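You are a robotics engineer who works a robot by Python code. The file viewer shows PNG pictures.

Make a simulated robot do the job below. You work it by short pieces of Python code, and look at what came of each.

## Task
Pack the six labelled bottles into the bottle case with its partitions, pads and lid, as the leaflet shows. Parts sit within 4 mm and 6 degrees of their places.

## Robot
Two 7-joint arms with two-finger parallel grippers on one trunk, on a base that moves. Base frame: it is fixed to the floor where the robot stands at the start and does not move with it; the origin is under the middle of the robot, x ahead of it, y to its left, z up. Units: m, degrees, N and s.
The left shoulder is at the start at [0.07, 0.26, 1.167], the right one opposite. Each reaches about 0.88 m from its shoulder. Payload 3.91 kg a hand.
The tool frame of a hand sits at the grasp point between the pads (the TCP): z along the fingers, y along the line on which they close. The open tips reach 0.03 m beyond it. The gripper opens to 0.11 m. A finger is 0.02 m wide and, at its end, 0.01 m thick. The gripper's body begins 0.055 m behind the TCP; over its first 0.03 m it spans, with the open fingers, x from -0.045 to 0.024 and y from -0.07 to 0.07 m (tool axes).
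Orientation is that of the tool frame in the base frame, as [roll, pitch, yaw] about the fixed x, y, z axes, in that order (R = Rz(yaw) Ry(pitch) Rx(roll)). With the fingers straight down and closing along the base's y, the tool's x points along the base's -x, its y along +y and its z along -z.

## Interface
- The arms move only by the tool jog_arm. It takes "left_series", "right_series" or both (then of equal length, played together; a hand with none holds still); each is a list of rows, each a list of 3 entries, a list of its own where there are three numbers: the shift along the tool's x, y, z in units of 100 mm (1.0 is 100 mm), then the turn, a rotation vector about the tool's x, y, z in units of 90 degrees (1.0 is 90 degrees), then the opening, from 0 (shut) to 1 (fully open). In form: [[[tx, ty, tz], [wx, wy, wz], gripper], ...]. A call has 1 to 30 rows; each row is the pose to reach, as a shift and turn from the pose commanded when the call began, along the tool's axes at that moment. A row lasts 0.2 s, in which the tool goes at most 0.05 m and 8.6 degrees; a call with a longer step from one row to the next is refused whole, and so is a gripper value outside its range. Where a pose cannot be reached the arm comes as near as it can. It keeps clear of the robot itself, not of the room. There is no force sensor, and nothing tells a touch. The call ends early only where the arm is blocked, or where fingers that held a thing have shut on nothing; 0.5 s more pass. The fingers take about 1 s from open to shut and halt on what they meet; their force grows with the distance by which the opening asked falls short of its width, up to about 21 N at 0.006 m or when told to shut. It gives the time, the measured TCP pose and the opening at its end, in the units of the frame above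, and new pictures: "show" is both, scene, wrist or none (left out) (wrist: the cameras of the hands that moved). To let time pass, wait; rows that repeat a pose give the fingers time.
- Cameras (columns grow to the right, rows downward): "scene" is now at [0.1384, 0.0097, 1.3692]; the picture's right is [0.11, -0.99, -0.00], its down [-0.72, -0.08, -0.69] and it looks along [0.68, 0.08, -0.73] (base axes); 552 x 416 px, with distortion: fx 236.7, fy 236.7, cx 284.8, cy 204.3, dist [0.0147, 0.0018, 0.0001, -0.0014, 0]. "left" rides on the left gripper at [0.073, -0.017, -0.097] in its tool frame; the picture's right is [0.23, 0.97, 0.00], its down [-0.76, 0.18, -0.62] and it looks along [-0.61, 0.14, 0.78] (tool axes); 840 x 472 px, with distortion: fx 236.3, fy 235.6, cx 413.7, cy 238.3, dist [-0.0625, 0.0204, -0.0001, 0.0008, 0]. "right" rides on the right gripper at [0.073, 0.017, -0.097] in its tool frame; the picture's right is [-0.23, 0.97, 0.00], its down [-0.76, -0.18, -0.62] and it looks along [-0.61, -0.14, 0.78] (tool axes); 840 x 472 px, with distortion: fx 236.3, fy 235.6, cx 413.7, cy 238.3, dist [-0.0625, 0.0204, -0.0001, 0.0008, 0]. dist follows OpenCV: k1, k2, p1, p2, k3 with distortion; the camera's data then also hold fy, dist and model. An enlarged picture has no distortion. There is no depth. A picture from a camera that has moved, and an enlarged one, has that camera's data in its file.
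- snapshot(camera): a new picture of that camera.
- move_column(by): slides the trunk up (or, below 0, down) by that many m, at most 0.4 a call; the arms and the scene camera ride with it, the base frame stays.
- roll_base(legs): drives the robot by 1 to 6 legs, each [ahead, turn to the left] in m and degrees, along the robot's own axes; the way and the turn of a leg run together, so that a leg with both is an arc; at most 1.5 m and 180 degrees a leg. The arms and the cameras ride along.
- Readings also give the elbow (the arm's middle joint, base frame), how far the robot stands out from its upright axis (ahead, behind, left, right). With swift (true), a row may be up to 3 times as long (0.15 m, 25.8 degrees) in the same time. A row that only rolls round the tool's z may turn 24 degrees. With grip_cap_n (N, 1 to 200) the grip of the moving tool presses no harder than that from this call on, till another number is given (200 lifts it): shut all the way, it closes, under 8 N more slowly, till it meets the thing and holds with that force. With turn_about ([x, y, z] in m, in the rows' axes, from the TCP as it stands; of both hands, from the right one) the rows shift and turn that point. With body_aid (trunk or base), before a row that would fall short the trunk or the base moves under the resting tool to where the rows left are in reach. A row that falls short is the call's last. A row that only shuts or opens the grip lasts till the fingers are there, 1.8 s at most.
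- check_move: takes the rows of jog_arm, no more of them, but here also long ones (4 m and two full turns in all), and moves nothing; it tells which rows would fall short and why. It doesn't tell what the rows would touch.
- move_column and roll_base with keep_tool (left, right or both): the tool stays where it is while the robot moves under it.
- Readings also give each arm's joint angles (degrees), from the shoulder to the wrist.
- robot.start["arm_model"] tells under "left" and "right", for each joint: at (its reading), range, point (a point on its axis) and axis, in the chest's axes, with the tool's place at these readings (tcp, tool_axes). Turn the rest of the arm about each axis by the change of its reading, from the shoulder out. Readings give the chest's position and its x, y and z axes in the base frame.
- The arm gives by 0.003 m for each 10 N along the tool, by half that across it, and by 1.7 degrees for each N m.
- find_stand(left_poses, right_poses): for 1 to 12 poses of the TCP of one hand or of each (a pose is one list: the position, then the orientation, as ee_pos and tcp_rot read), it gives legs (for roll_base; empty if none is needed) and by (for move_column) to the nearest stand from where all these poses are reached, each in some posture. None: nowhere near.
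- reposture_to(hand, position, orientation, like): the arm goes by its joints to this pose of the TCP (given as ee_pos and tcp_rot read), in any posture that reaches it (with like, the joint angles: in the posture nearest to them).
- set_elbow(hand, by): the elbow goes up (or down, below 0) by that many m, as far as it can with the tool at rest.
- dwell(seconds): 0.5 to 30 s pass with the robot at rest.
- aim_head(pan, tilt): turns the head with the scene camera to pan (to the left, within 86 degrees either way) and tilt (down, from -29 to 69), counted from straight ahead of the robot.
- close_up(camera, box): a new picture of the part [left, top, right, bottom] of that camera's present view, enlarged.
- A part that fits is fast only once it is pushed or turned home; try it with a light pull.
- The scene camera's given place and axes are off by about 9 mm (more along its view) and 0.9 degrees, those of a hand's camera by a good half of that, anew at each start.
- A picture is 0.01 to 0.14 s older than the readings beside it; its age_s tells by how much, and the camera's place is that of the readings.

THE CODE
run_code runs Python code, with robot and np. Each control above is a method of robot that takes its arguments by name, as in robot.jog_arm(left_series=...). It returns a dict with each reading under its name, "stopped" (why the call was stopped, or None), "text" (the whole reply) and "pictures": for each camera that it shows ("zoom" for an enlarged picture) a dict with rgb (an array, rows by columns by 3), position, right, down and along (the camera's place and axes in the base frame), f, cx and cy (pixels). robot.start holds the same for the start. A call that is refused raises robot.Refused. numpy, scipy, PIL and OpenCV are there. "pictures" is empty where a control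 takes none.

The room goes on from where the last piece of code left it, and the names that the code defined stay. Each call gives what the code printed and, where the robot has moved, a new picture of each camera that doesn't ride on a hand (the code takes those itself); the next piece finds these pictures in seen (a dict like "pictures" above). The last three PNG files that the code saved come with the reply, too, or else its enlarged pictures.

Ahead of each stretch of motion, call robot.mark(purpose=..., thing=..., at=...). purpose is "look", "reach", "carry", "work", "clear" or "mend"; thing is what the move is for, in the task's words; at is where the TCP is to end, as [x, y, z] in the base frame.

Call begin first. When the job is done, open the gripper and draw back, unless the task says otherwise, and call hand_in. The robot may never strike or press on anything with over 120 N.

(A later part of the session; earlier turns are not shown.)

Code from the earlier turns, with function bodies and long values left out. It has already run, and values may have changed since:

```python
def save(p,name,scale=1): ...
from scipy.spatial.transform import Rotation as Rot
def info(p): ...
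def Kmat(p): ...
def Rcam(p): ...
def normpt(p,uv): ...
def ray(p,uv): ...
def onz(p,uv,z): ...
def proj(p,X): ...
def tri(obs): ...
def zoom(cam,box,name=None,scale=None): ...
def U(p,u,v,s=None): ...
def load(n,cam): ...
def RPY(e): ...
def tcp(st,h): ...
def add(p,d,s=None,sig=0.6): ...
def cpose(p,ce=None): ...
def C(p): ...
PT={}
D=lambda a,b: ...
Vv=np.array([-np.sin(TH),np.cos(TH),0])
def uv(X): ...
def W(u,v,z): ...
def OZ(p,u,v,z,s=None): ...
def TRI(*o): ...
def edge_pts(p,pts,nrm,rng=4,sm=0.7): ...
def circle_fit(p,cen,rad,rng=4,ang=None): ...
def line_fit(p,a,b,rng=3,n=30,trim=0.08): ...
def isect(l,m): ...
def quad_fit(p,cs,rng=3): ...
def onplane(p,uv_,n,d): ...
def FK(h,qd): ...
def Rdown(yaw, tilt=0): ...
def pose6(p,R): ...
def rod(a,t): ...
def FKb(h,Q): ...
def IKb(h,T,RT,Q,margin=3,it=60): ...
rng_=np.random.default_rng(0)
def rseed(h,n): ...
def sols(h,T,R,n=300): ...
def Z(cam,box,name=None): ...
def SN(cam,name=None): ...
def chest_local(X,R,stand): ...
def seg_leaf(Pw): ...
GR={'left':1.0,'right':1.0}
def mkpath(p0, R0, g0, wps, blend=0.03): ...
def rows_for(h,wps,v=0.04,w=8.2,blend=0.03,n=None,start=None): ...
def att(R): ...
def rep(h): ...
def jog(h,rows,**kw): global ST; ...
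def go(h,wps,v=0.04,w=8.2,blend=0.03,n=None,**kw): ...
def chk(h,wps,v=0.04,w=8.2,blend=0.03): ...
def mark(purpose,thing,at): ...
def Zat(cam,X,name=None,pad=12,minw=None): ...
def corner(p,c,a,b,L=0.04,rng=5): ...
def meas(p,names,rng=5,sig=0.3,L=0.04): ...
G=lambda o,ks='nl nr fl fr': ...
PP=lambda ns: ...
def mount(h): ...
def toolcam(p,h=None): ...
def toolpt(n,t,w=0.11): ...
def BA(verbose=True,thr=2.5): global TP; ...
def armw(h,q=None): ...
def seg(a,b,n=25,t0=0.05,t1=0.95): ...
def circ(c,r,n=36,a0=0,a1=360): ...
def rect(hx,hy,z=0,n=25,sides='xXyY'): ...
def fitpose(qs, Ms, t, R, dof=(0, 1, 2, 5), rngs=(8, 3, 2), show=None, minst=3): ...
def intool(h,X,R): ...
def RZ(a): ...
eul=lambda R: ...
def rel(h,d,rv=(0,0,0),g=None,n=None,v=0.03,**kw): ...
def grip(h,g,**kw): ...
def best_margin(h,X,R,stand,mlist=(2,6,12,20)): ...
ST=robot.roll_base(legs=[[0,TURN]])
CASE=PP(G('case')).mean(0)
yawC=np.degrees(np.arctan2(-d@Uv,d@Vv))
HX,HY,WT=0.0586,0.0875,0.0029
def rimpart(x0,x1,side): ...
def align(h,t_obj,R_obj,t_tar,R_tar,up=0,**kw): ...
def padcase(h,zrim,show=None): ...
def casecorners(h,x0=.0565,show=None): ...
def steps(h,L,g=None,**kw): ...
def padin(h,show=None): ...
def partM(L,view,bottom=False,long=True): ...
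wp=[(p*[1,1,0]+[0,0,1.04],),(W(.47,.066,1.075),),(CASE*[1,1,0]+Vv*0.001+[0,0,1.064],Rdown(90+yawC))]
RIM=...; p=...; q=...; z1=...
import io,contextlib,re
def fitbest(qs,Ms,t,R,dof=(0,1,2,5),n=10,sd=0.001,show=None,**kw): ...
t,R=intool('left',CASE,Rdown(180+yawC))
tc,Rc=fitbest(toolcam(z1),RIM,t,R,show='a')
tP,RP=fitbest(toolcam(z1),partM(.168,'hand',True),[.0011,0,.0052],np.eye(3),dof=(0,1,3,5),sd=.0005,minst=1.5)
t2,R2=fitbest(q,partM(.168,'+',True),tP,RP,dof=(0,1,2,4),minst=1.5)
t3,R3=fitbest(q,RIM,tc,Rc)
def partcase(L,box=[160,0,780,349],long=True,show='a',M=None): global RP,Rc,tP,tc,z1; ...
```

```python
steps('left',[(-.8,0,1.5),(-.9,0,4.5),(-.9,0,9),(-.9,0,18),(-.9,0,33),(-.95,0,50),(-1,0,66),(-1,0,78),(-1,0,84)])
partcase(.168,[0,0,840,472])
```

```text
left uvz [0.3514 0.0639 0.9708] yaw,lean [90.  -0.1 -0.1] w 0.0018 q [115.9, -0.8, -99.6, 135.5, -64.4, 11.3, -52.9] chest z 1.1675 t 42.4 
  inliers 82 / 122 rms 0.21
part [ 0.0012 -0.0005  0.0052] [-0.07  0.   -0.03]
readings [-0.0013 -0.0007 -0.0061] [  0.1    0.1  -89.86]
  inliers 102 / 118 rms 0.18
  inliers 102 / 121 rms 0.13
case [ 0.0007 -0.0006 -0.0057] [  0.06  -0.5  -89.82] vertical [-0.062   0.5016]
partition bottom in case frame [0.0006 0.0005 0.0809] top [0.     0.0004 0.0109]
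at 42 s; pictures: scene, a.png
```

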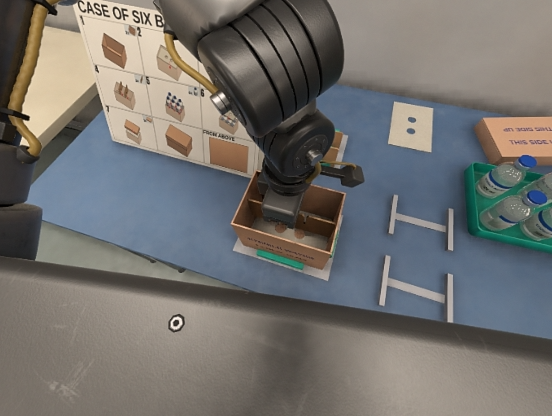

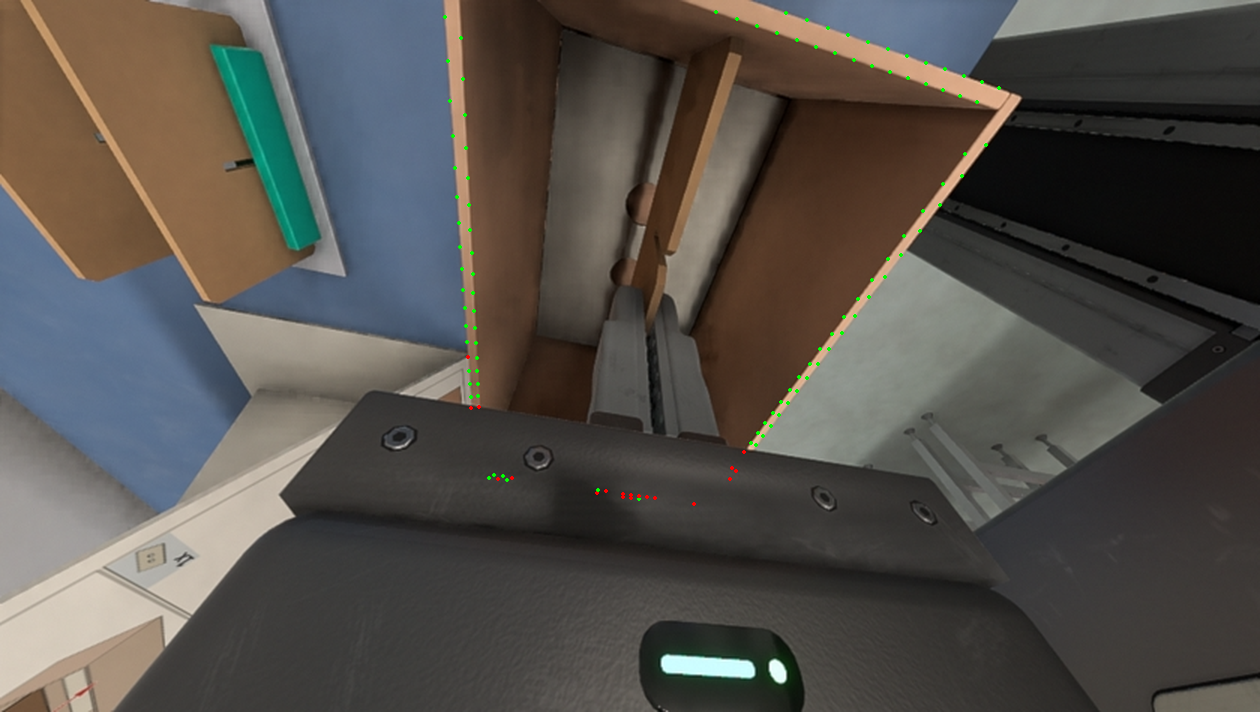

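```python
steps('left',[(-.2,0,6,-.1,0,.05),(-.35,0,17,-.15,0,.1),(-.4,0,27,-.15,0,.1),(-.4,0,33,-.15,0,.1),(-.4,0,35.2,-.15,0,.1)])
partcase(.168,[0,0,840,472])
p,R=tcp(ST,'left');zs=Zat('scene',PP(G('case')),pad=6);q=C(zs)
t2,R2=fitbest(q,partM(.168,'+',True),p+R@tP,R@RP,dof=(0,1,3,5),minst=1.5,show='b');print('scene part',uv(t2),att(R2))
```

```text
left uvz [0.3516 0.0648 0.9375] yaw,lean [89.9 -0.1  0.1] w 0.0018 q [111.3, -2.5, -103.2, 135.1, -65.1, 5.5, -53.2] chest z 1.1676 t 43.6 
  inliers 84 / 122 rms 0.23
part [ 0.0021 -0.0005  0.0052] [0.01 0.   0.02]
readings [-0.0005 -0.0003 -0.0394] [ -0.1    0.1  -89.96]
  inliers 70 / 111 rms 0.27
  inliers 68 / 109 rms 0.24
case [-0.0018 -0.0018 -0.039 ] [ -0.    -0.79 -89.78] vertical [-0.0017  0.7899]
partition bottom in case frame [0.0003 0.0039 0.1143] top [-0.0007  0.0039  0.0443]
  inliers 105 / 152 rms 0.29
scene part [0.3504 0.0644 0.9323] [89.9386  0.0335  0.0999]
at 44 s; pictures: scene, a.png, b.png
```

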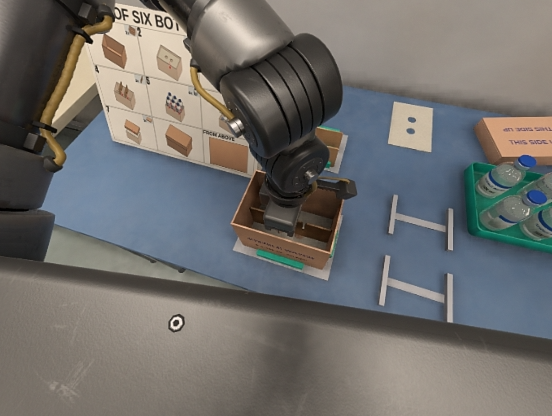

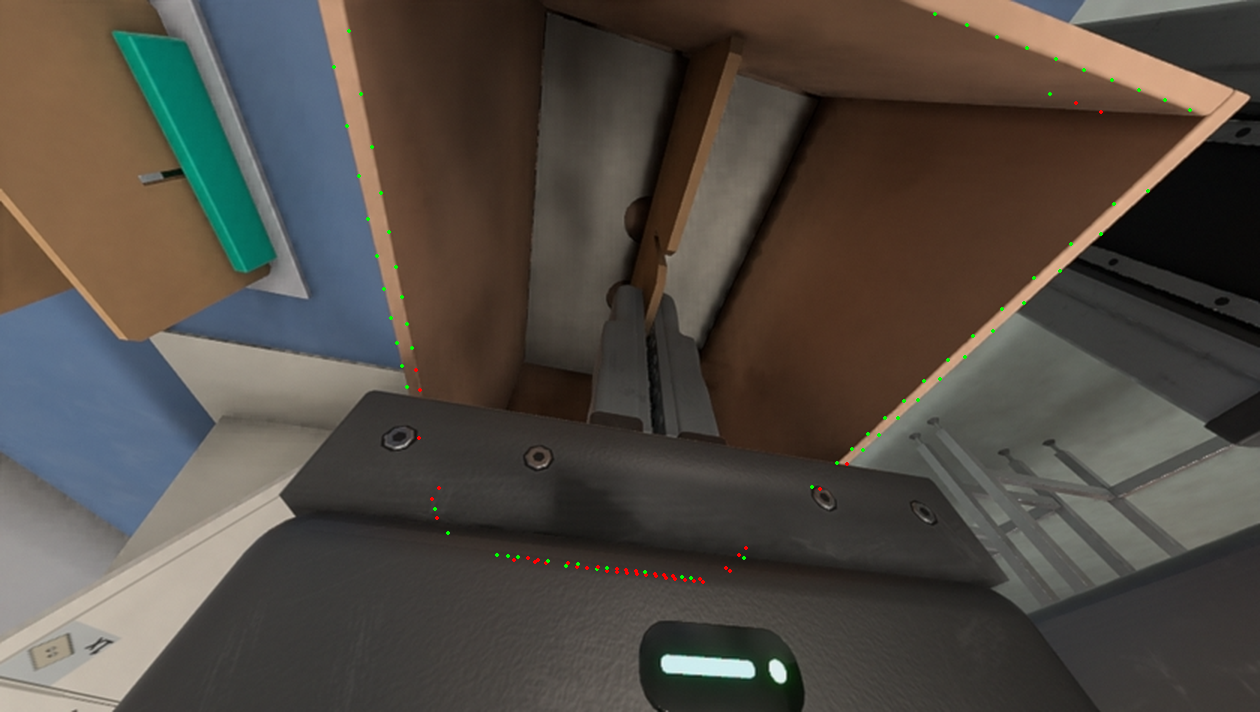

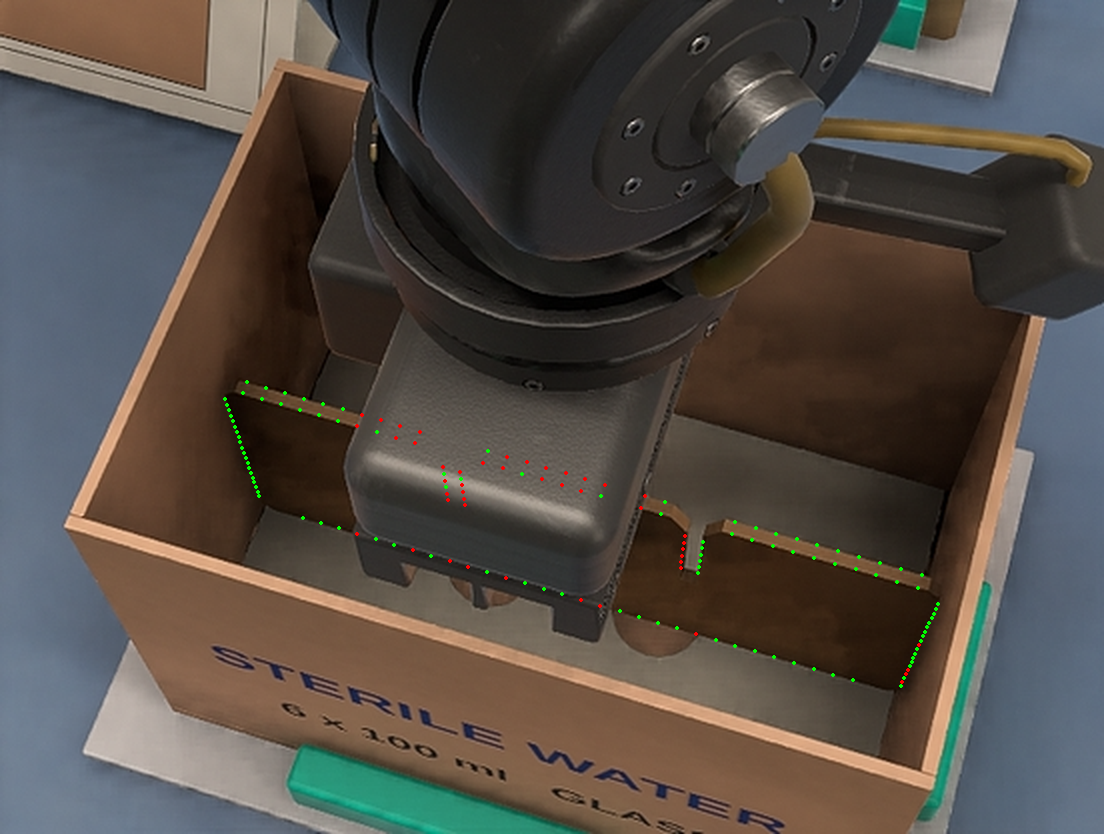

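```python
z2=Z('left',[250,0,690,247]);q=toolcam(z2)
t,R=intool('left',W(.3522,.0648,.8607),Rdown(179.8));print('readings',t)
M=np.r_[seg([.0547,-.08,0],[.0547,.0835,0],40),seg([-.0547,-.04,0],[-.0547,.0835,0],40),seg([.008,.0835,0],[.0547,.0835,0]),seg([-.025,.0835,0],[-.0547,.0835,0]),seg([.015,-.0835,0],[.0547,-.0835,0]),circ([0,.022,0],.01152,20,-70,70),circ([0,-.022,0],.01152,10,0,70)]
t4,R4=fitbest(q,M,t,R,show='a',minst=1.2);print('pad',t4,eul(R4))
print([x if i==0 else eul(x) for i,x in enumerate(fitpose(q,M,t4,R4,dof=range(6),rngs=(2,2),minst=1.2))])
t5,R5=fitbest(q,partM(.168,'hand',True),[.001,-.0004,.0052],np.eye(3),dof=(0,1,2,5),sd=.0005,minst=1,show='b');print(t5,eul(R5))
Z('scene',[265,195,357,264],'c.png');
```

```text
readings [ 0.0001 -0.0007  0.0768]
  inliers 151 / 176 rms 0.26
pad [ 0.0009 -0.0015  0.0767] [ -0.1    0.1  -89.85]
  inliers 150 / 176 rms 0.25
[array([ 0.0009, -0.0015,  0.0767]), array([ -0.12,   0.15, -89.84])]
  inliers 81 / 97 rms 0.16
[ 0.001  -0.0002  0.0058] [ 0.    0.   -0.08]
at 44 s; pictures: a.png, b.png, c.png
```

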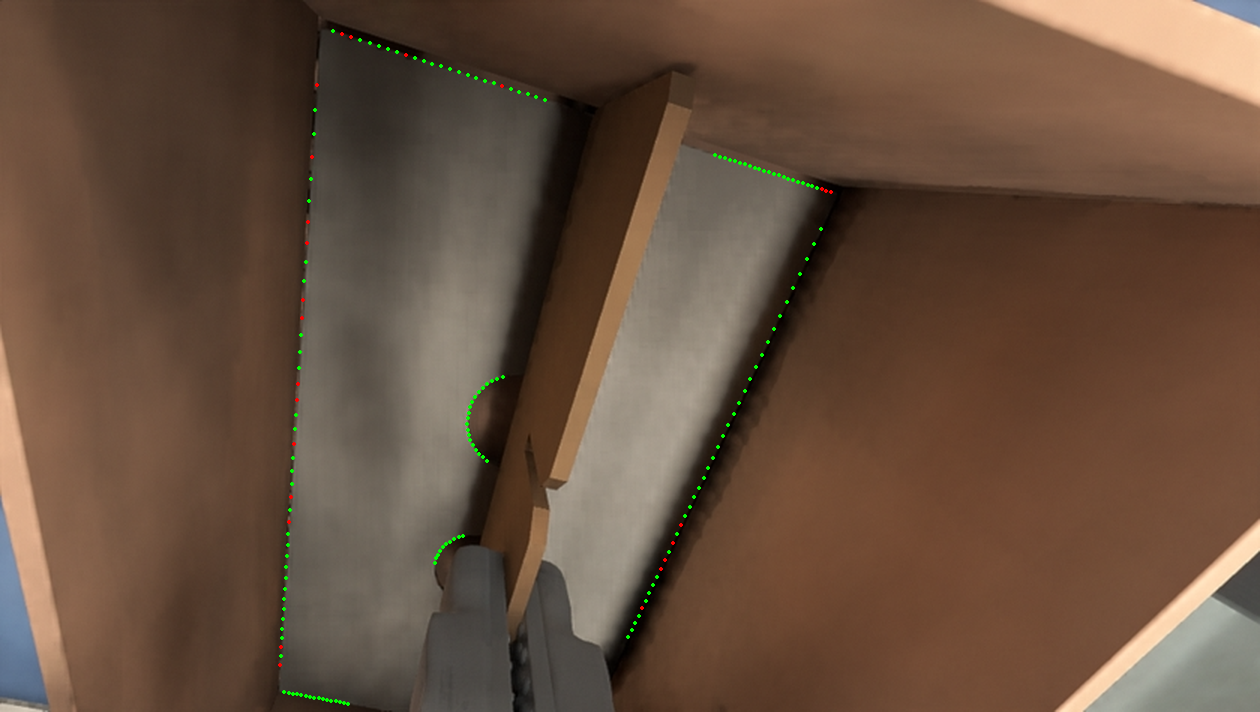

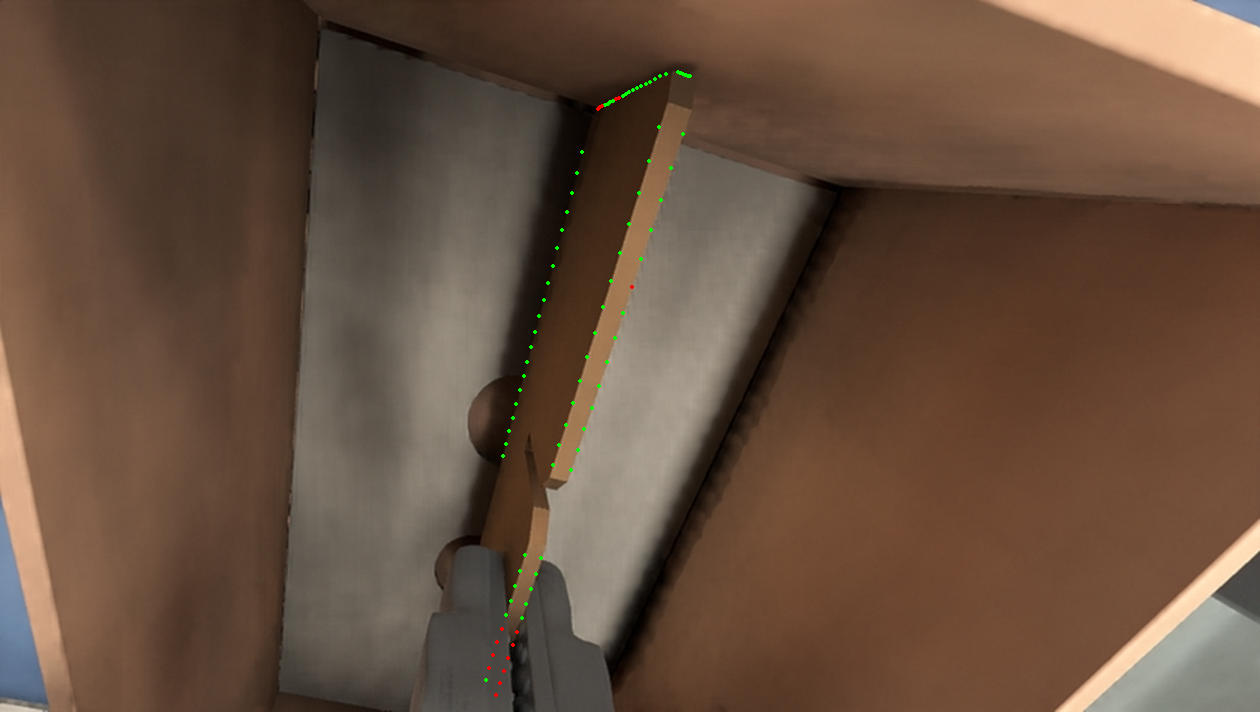

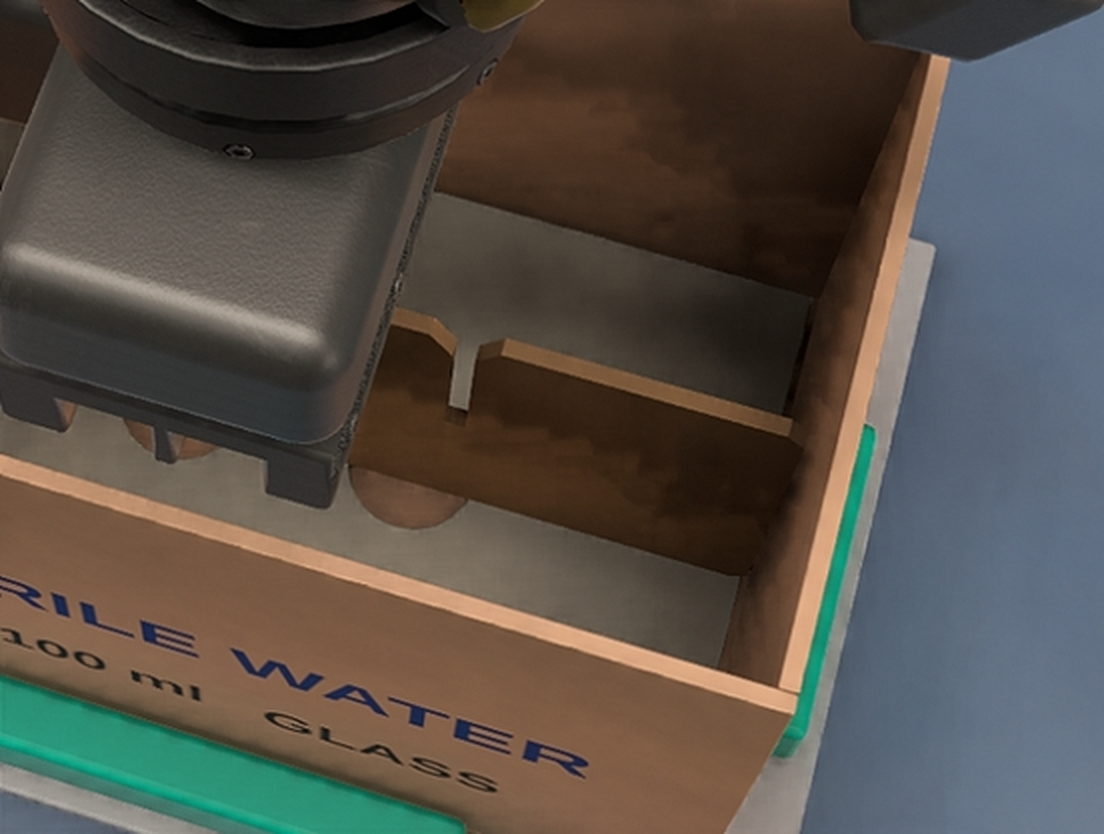

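```python
steps('left',[(0,-.8,0.4),(0,-.8,1.2)])
z2=Z('left',[250,0,690,247]);q=toolcam(z2);t,R=intool('left',W(.3522,.0648,.8607),Rdown(179.8));print('readings',t)
t4,R4=fitbest(q,M,t,R,minst=1.2);print('pad',t4,eul(R4))
print([x if i==0 else eul(x) for i,x in enumerate(fitpose(q,M,t4,R4,dof=range(6),rngs=(2,2),minst=1.2))])
```

```text
left uvz [0.352  0.0648 0.9374] yaw,lean [89.9 -0.2  0.1] w 0.0018 q [111.3, -2.5, -103.2, 134.9, -65.1, 5.7, -53.5] chest z 1.1679 t 44.2 
readings [ 0.0001 -0.0005  0.0767]
  inliers 148 / 175 rms 0.27
pad [ 0.0009 -0.0015  0.0767] [ -0.1    0.2  -89.87]
  inliers 148 / 175 rms 0.26
[array([ 0.0009, -0.0015,  0.0767]), array([ -0.04,   0.13, -89.86])]
at 44 s; pictures: scene, 151_zoom.png
```

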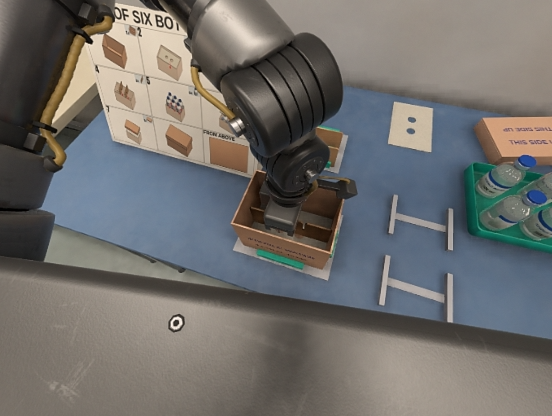

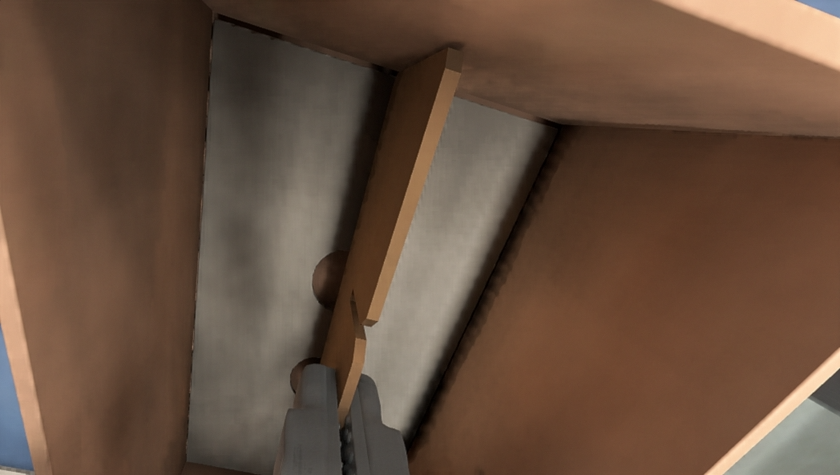

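```python
mark('clear','long partition',CASE*[1,1,0]+[0,0,1.03])
steps('left',[(0,.8,-2.3,0,0,0,0),(0,.8,-2.4,0,0,0,0),(0,.8,-2.4,0,0,0,0.014/0.11)])
z2=Z('left',[250,0,690,247]);q=toolcam(z2);t,R=intool('left',W(.3522,.0648,.8607),Rdown(179.8));print('readings',t)
t4,R4=fitbest(q,M,t,R,minst=1.2);print('pad',t4,eul(R4))
t5,R5=fitbest(q,partM(.168,'hand',True),[.001,-.0004,.0058],np.eye(3),dof=(0,1,3,5),sd=.0005,minst=1,show='b');print(t5,eul(R5))
```

```text
left uvz [0.3501 0.0665 0.9379] yaw,lean [90.  -0.7 -0.1] w 0.0142 q [111.2, -2.1, -103.2, 135.0, -65.0, 5.9, -53.7] chest z 1.1671 t 45.4 
readings [ 0.0016 -0.003   0.0772]
  inliers 145 / 174 rms 0.28
pad [ 0.0014 -0.002   0.0766] [  0.1    0.7  -89.83]
  inliers 63 / 95 rms 0.25
[ 0.0015 -0.0027  0.0058] [-1.56 -0.   -0.01]
at 45 s; pictures: scene, b.png
```

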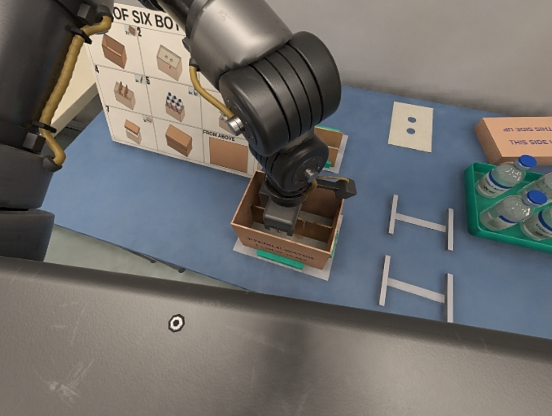

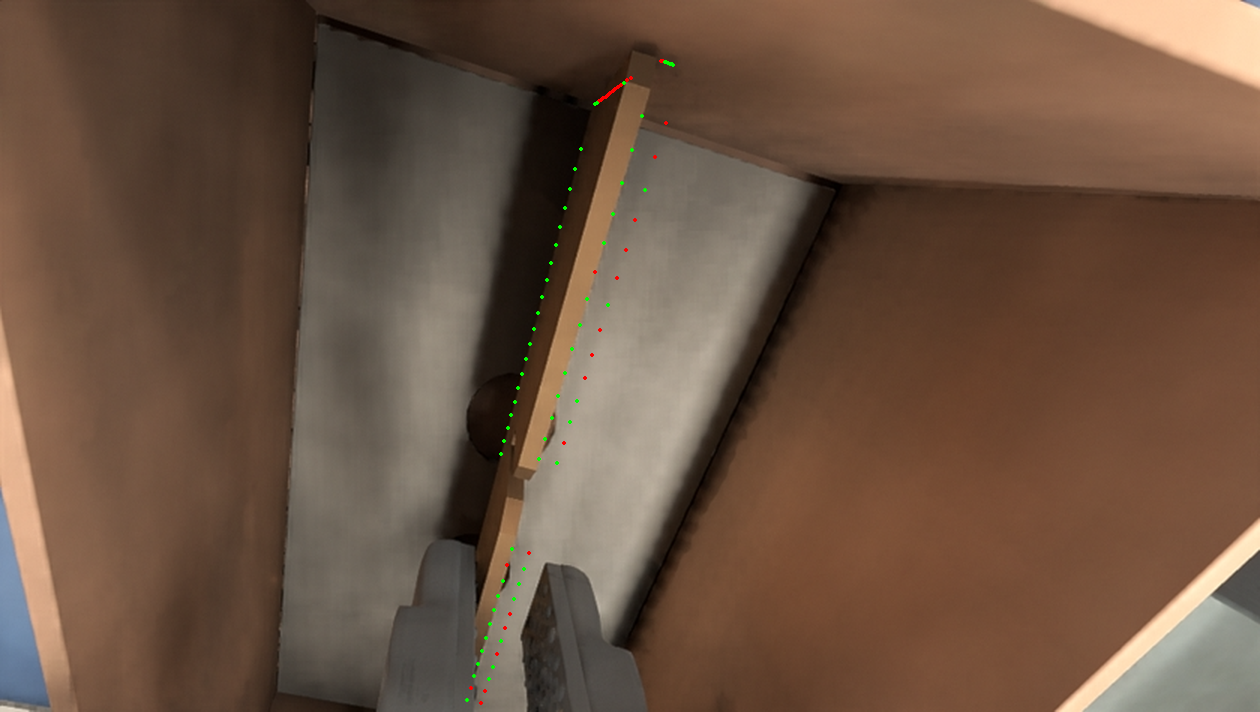

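```python
def partstate(y0=0,a0=0,show='b'):
    z2=Z('left',[250,0,690,247]);q=toolcam(z2);t,R=intool('left',W(.3522,.0648,.8607),Rdown(179.8))
    t4,R4=fitbest(q,M,t,R,minst=1.2);t4,R4=fitpose(q,M,t4,R4,dof=range(6),rngs=(2,2),minst=1.2);print('pad',t4,eul(R4),'vertical',np.degrees(R4[:2,2]))
    t5,R5=fitbest(q,partM(.168,'hand',True),[.0015,y0,.0058],Rot.from_euler('x',a0,degrees=True).as_matrix(),dof=(0,1,3,5),sd=.001,minst=1,show=show);print('part top',t5,'bottom',t5+R5[:,2]*.07,'axis',np.degrees(R5[:2,2]))
partstate(-.0057,-4,None)
mark('mend','long partition',tcp(ST,'left')[0])
g=0.005/0.11
steps('left',[(0,0,0,0,0,0,0.0095/.11),(0,0,0,0,0,0,g),(0,0,0,0,0,0,g)])
partstate()
```

```text
inliers 144 / 175 rms 0.28
  inliers 146 / 174 rms 0.28
pad [ 0.0014 -0.002   0.0766] [  0.17   0.5  -89.83] vertical [-0.1708 -0.4965]
  inliers 82 / 99 rms 0.23
part top [ 0.0016 -0.0057  0.0058] bottom [ 0.0016 -0.0007  0.0756] axis [0.     4.0559]
left uvz [0.3502 0.0662 0.9376] yaw,lean [90.1 -0.2  0.1] w 0.0059 q [111.3, -2.5, -103.2, 135.1, -65.2, 5.6, -53.3] chest z 1.1671 t 47.4 
  inliers 153 / 175 rms 0.28
  inliers 154 / 175 rms 0.29
pad [ 0.0013 -0.0012  0.0761] [ -0.06   0.05 -89.86] vertical [ 0.0609 -0.0479]
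  inliers 89 / 99 rms 0.2
part top [0.0015 0.0005 0.0058] bottom [0.0015 0.0003 0.0758] axis [-0.0001 -0.182 ]
at 47 s; pictures: scene, b.png
```

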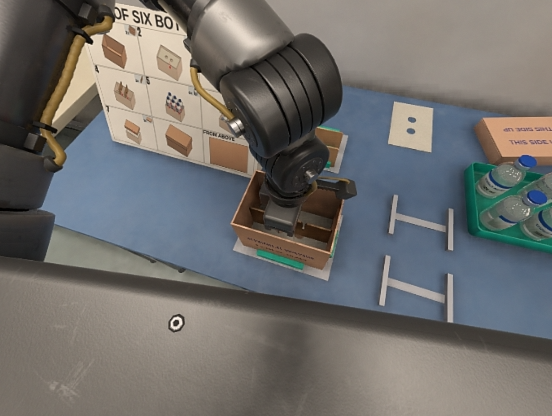

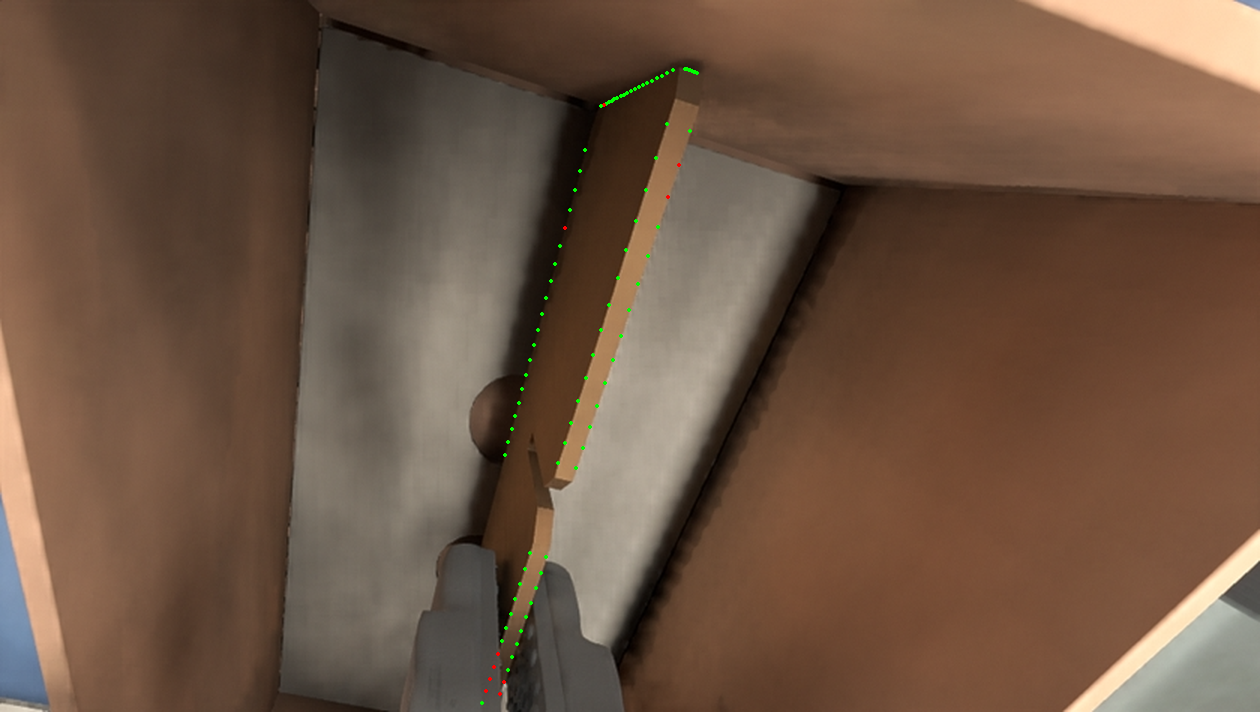

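```python
mark('clear','long partition',CASE*[1,1,0]+[0,0,1.03])
steps('left',[(0,0,0,0,0,0,0.024/.11)])
partstate()
```

```text
left uvz [0.3504 0.0661 0.9375] yaw,lean [90.1 -0.2  0.1] w 0.0238 q [111.2, -2.5, -103.2, 135.1, -65.2, 5.6, -53.3] chest z 1.1671 t 48.2 
  inliers 140 / 173 rms 0.29
  inliers 136 / 173 rms 0.26
pad [ 0.0011 -0.0011  0.076 ] [ -0.02  -0.06 -89.89] vertical [0.018 0.06 ]
  inliers 93 / 99 rms 0.18
part top [0.0013 0.0007 0.0058] bottom [0.0013 0.0005 0.0758] axis [-0.0001 -0.1842]
at 48 s; pictures: scene, b.png
```

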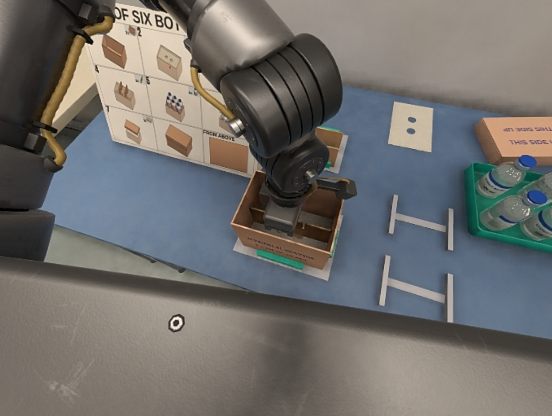

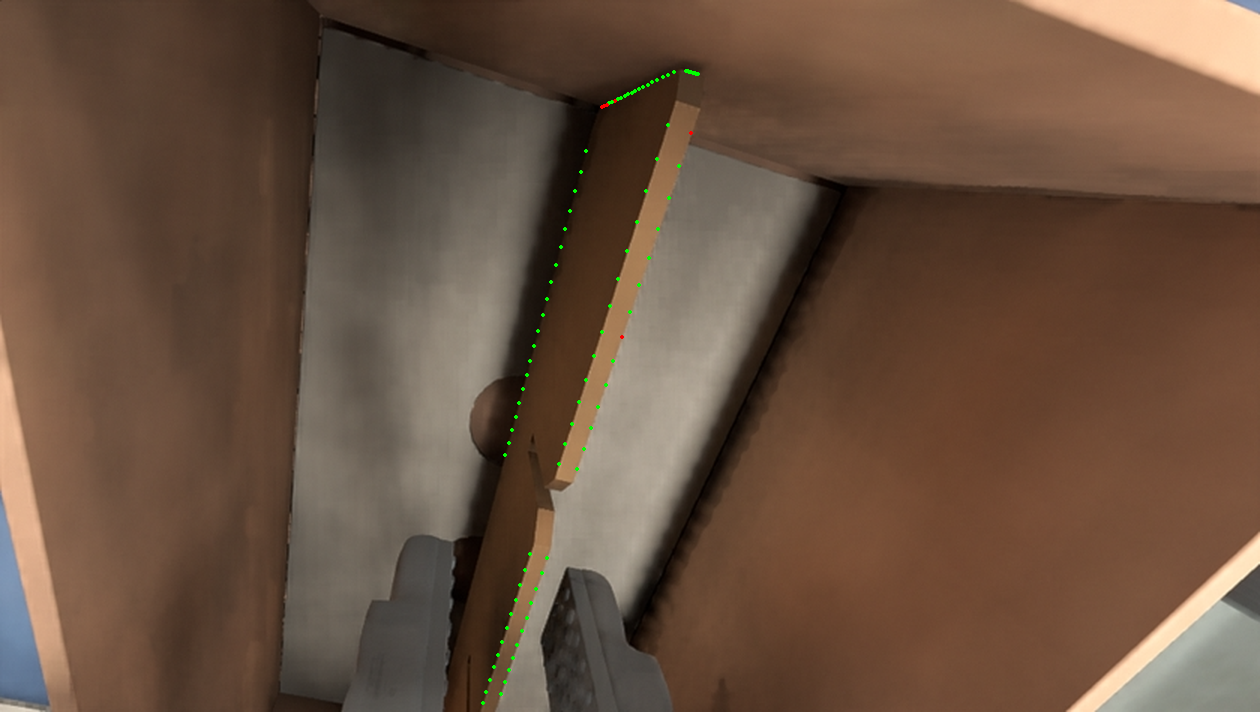

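```python
SH1=(PT['S1l']+PT['S1r'])/2;SH2=(PT['S2l']+PT['S2r'])/2
mark('reach','first short partition',SH1*[1,1,0]+[0,0,0.93])
p,R=tcp(ST,'left')
go('left',[(p*[1,1,0]+[0,0,1.035],),(W(.50,.065,1.035),),(SH1*[1,1,0]+[0,0,0.995],Rdown(90)),(SH1*[1,1,0]+[0,0,0.965],)])
def shortfit(X):
    global tP,RP
    z1=Z('left',[280,20,700,256]);t,R=intool('left',X*[1,1,0]+[0,0,.9245],Rdown(90));print(t,eul(R))
    tP,RP=fitbest(toolcam(z1),partM(.1105,'hand',False,False),t,R,dof=(0,1,5),show='a',minst=1.5);print(tP,eul(RP))
shortfit(SH1)
def longscene(show='b'):
    zs=Zat('scene',PP(G('case')),pad=6);q=C(zs)
    t3,R3=fitbest(q,RIM,CASE,Rdown(180+yawC));print('scene case',uv(t3),att(R3))
    t2,R2=fitbest(q,partM(.168,'+',True),W(.3505,.0648,t3[2]-.046),Rdown(90),dof=(0,1,3,5),minst=1.5,show=show);print('scene part',uv(t2),att(R2),'rel',uv(t2-t3))
longscene()
```

```text
left uvz [0.553  0.0646 0.9635] yaw,lean [90.1 -0.5 -0.1] w 0.0238 q [113.0, -2.4, -113.6, 90.9, -65.0, 23.0, -96.0] chest z 1.1668 t 51.1 
[-0.0001  0.0006  0.039 ] [ 0.5 -0.1  0.1]
  inliers 81 / 84 rms 0.18
[0.0006 0.0014 0.039 ] [ 0.5  -0.1   0.05]
  inliers 196 / 200 rms 0.29
scene case [0.3509 0.0645 0.9779] [179.8036   0.       0.    ]
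  inliers 139 / 154 rms 0.18
scene part [0.3503 0.0647 0.9319] [89.9571  0.0106 -0.    ] rel [-0.0006  0.0001 -0.046 ]
at 51 s; pictures: scene, a.png, b.png
```

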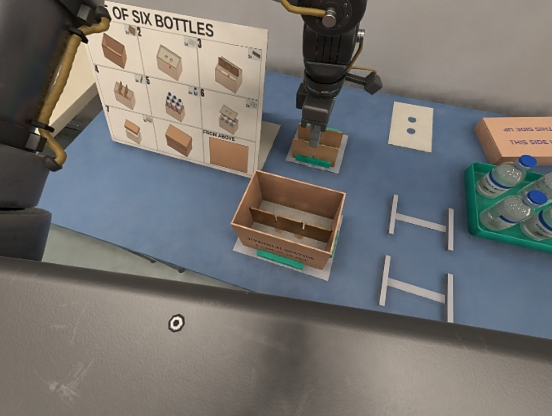

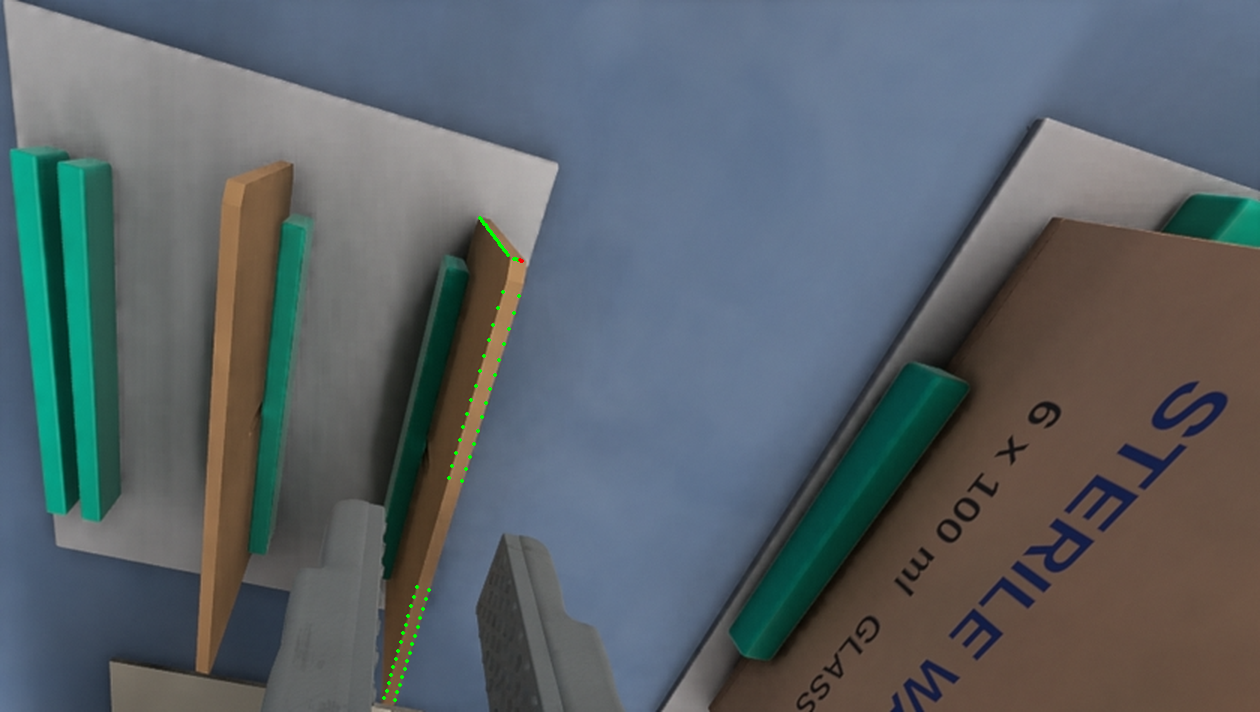

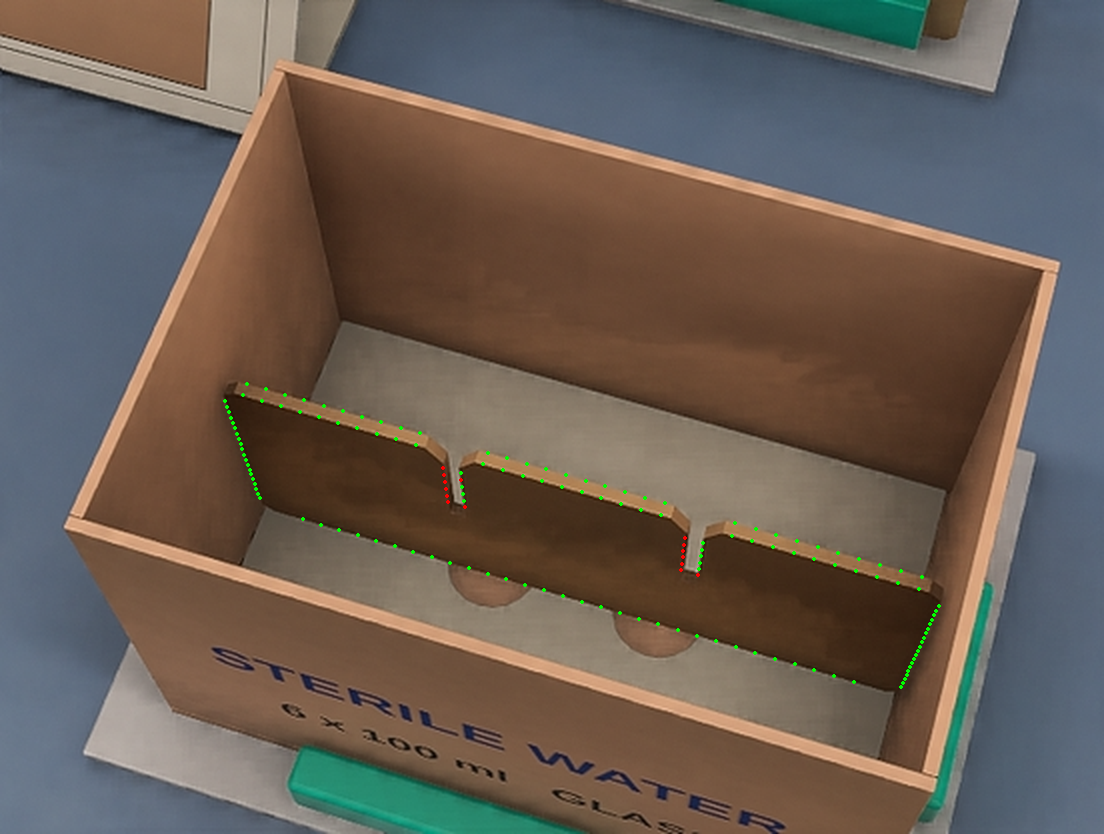

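```python
rel('left',[0.0006-0.018,0.0011,0.0335],[0.3,0,0.05],g=0.014/0.11,v=0.02)
shortfit(SH1)
steps('left',[(0,float(np.clip((tP[1]+0.0003)*1000,-1,1)),0,0,0,0,0)]*2)
mark('carry','first short partition',W(.334,.0365,.937))
p,R=tcp(ST,'left')
wp=[(p*[1,1,0]+[0,0,1.01],),(W(.49,.06,1.078),Rdown(125)),(W(.334,.0363,1.066),Rdown(180+yawC))]
t=robot.check_move(left_series=rows_for('left',wp,v=0.035))['text'];print(t)
if 'short' not in t and ST['left_gripper_width']<0.004:
    go('left',wp,v=0.035);tP=np.array([tP[0],-.0003,tP[2]+.0003]);RP=np.eye(3)
    partcase(.1105,[160,60,720,375],False)
```

```text
left uvz [0.5512 0.0813 0.9289] yaw,lean [89.9  0.2 -0.3] w 0.0129 q [109.7, -0.1, -115.4, 93.4, -63.1, 18.0, -96.1] chest z 1.1668 t 52.8 
[ 0.0166 -0.0009  0.0045] [-0.2 -0.3 -0.1]
  inliers 71 / 74 rms 0.19
[0.0181 0.0003 0.0045] [-0.2  -0.3   0.06]
left uvz [0.5511 0.0817 0.9299] yaw,lean [89.9  0.2 -0.3] w 0.0019 q [109.7, -0.1, -115.4, 93.5, -63.1, 18.0, -96.0] chest z 1.1668 t 53.5 
every row is in reach
left uvz [0.3332 0.0364 1.066 ] yaw,lean [179.7  -0.3   0.2] w 0.0019 q [125.9, -0.4, -86.0, 132.0, -66.4, 28.6, 39.8] chest z 1.1673 t 57.2 
  inliers 74 / 85 rms 0.24
part [ 0.0181 -0.0003  0.0048] [-0.03 -0.   -0.19]
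readings [ 0.0192 -0.0286  0.0891] [-0.2   0.3  -0.16]
  inliers 131 / 146 rms 0.15
  inliers 139 / 147 rms 0.18
case [ 0.0181 -0.0271  0.0892] [-0.49  0.17 -0.33] vertical [0.1721 0.4926]
partition bottom in case frame [-0.0002  0.0269 -0.0142] top [ 0.0001  0.0275 -0.0842]
at 57 s; pictures: scene, a.png
```

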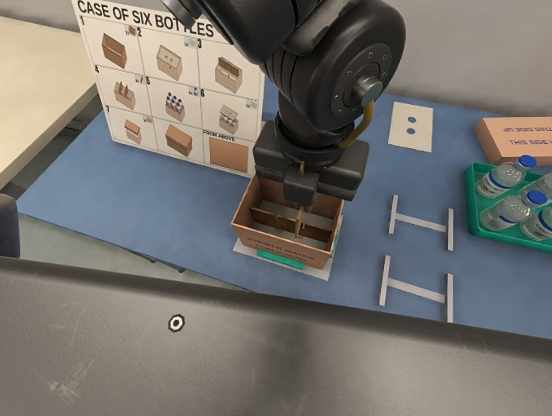

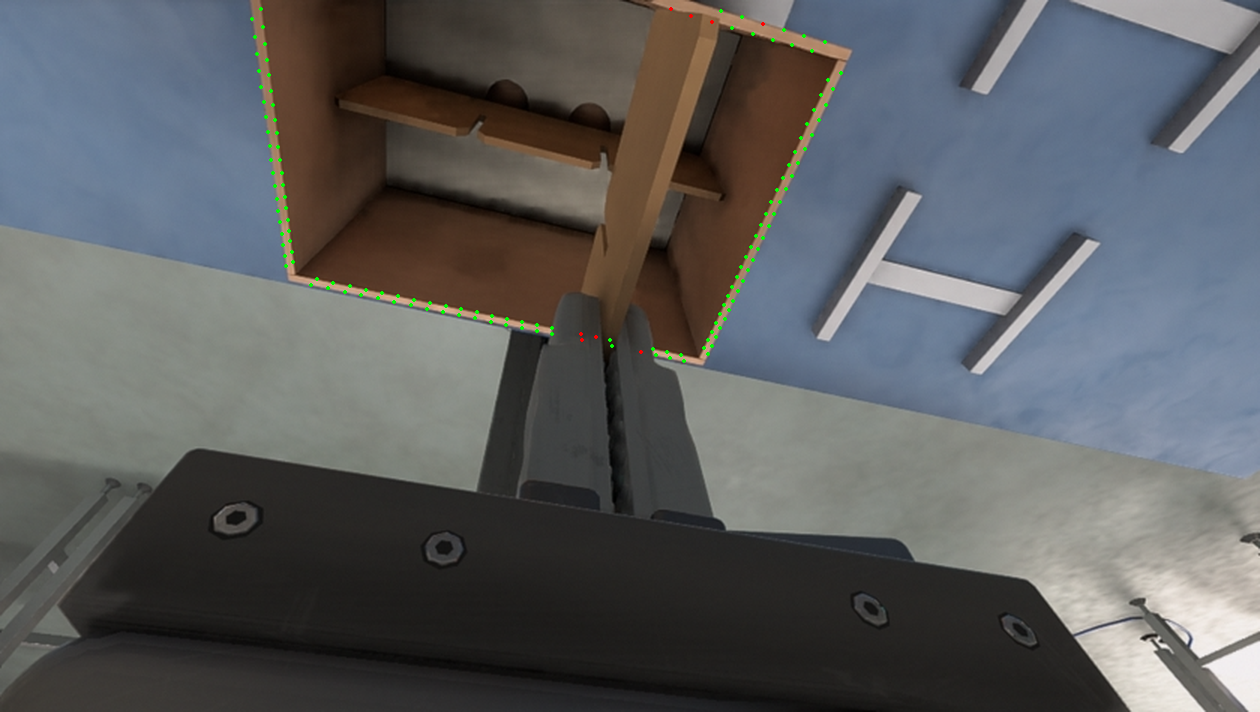

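```python
rv=(-.3,.15,-.1)
steps('left',[(0,.7,4,*rv),(0,1,10,*rv),(0,1,13,*rv),(0,1,15.5,*rv),(0,1,18,*rv),(0,1,24,*rv),(0,1.1,35,*rv),(0,1.1,47,*rv),(0,1.2,55,*rv)])
partcase(.1105,[130,0,750,348],False)
def crossfit(y0):
    z2=Z('left',[200,40,620,276]);q=toolcam(z2)
    ML=np.concatenate([seg([s*.0015,a,0],[s*.0015,b,0],14) for a,b in ((-.081,-.0345),(-.023,.023),(.05,.081)) for s in (1,-1)]+[seg([.0015,-.08,.0705],[.0015,.02,.0705]),seg([.0015,-.084,.003],[.0015,-.084,.067]),seg([.0015,.084,.003],[.0015,.084,.067])])
    t,R=fitbest(q,ML,tc+Rc@[-.0006,0,.046],Rc,dof=(0,1,4,5),sd=.0005,minst=1,show='b');print('long in case frame',Rc.T@(t-tc),eul(Rc.T@R))
crossfit(.0286)
```

```text
left uvz [0.3348 0.0361 1.0098] yaw,lean [179.7  -0.   -0. ] w 0.0019 q [120.2, -3.7, -91.7, 134.4, -65.6, 18.5, 41.8] chest z 1.1675 t 59.5 
  inliers 72 / 93 rms 0.25
part [ 0.0181 -0.0005  0.0048] [-0.04  0.   -0.01]
readings [ 0.0171 -0.0292  0.0329] [ 0.    0.   -0.16]
  inliers 167 / 175 rms 0.29
  inliers 159 / 176 rms 0.2
case [ 0.0174 -0.0279  0.034 ] [ 0.62  0.08 -0.35] vertical [ 0.0739 -0.625 ]
partition bottom in case frame [0.0005 0.0279 0.0405] top [ 0.0006  0.0271 -0.0295]
  inliers 143 / 159 rms 0.22
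long in case frame [-0.0015  0.0005  0.046 ] [-0.    0.    0.01]
at 59 s; pictures: scene, a.png, b.png
```

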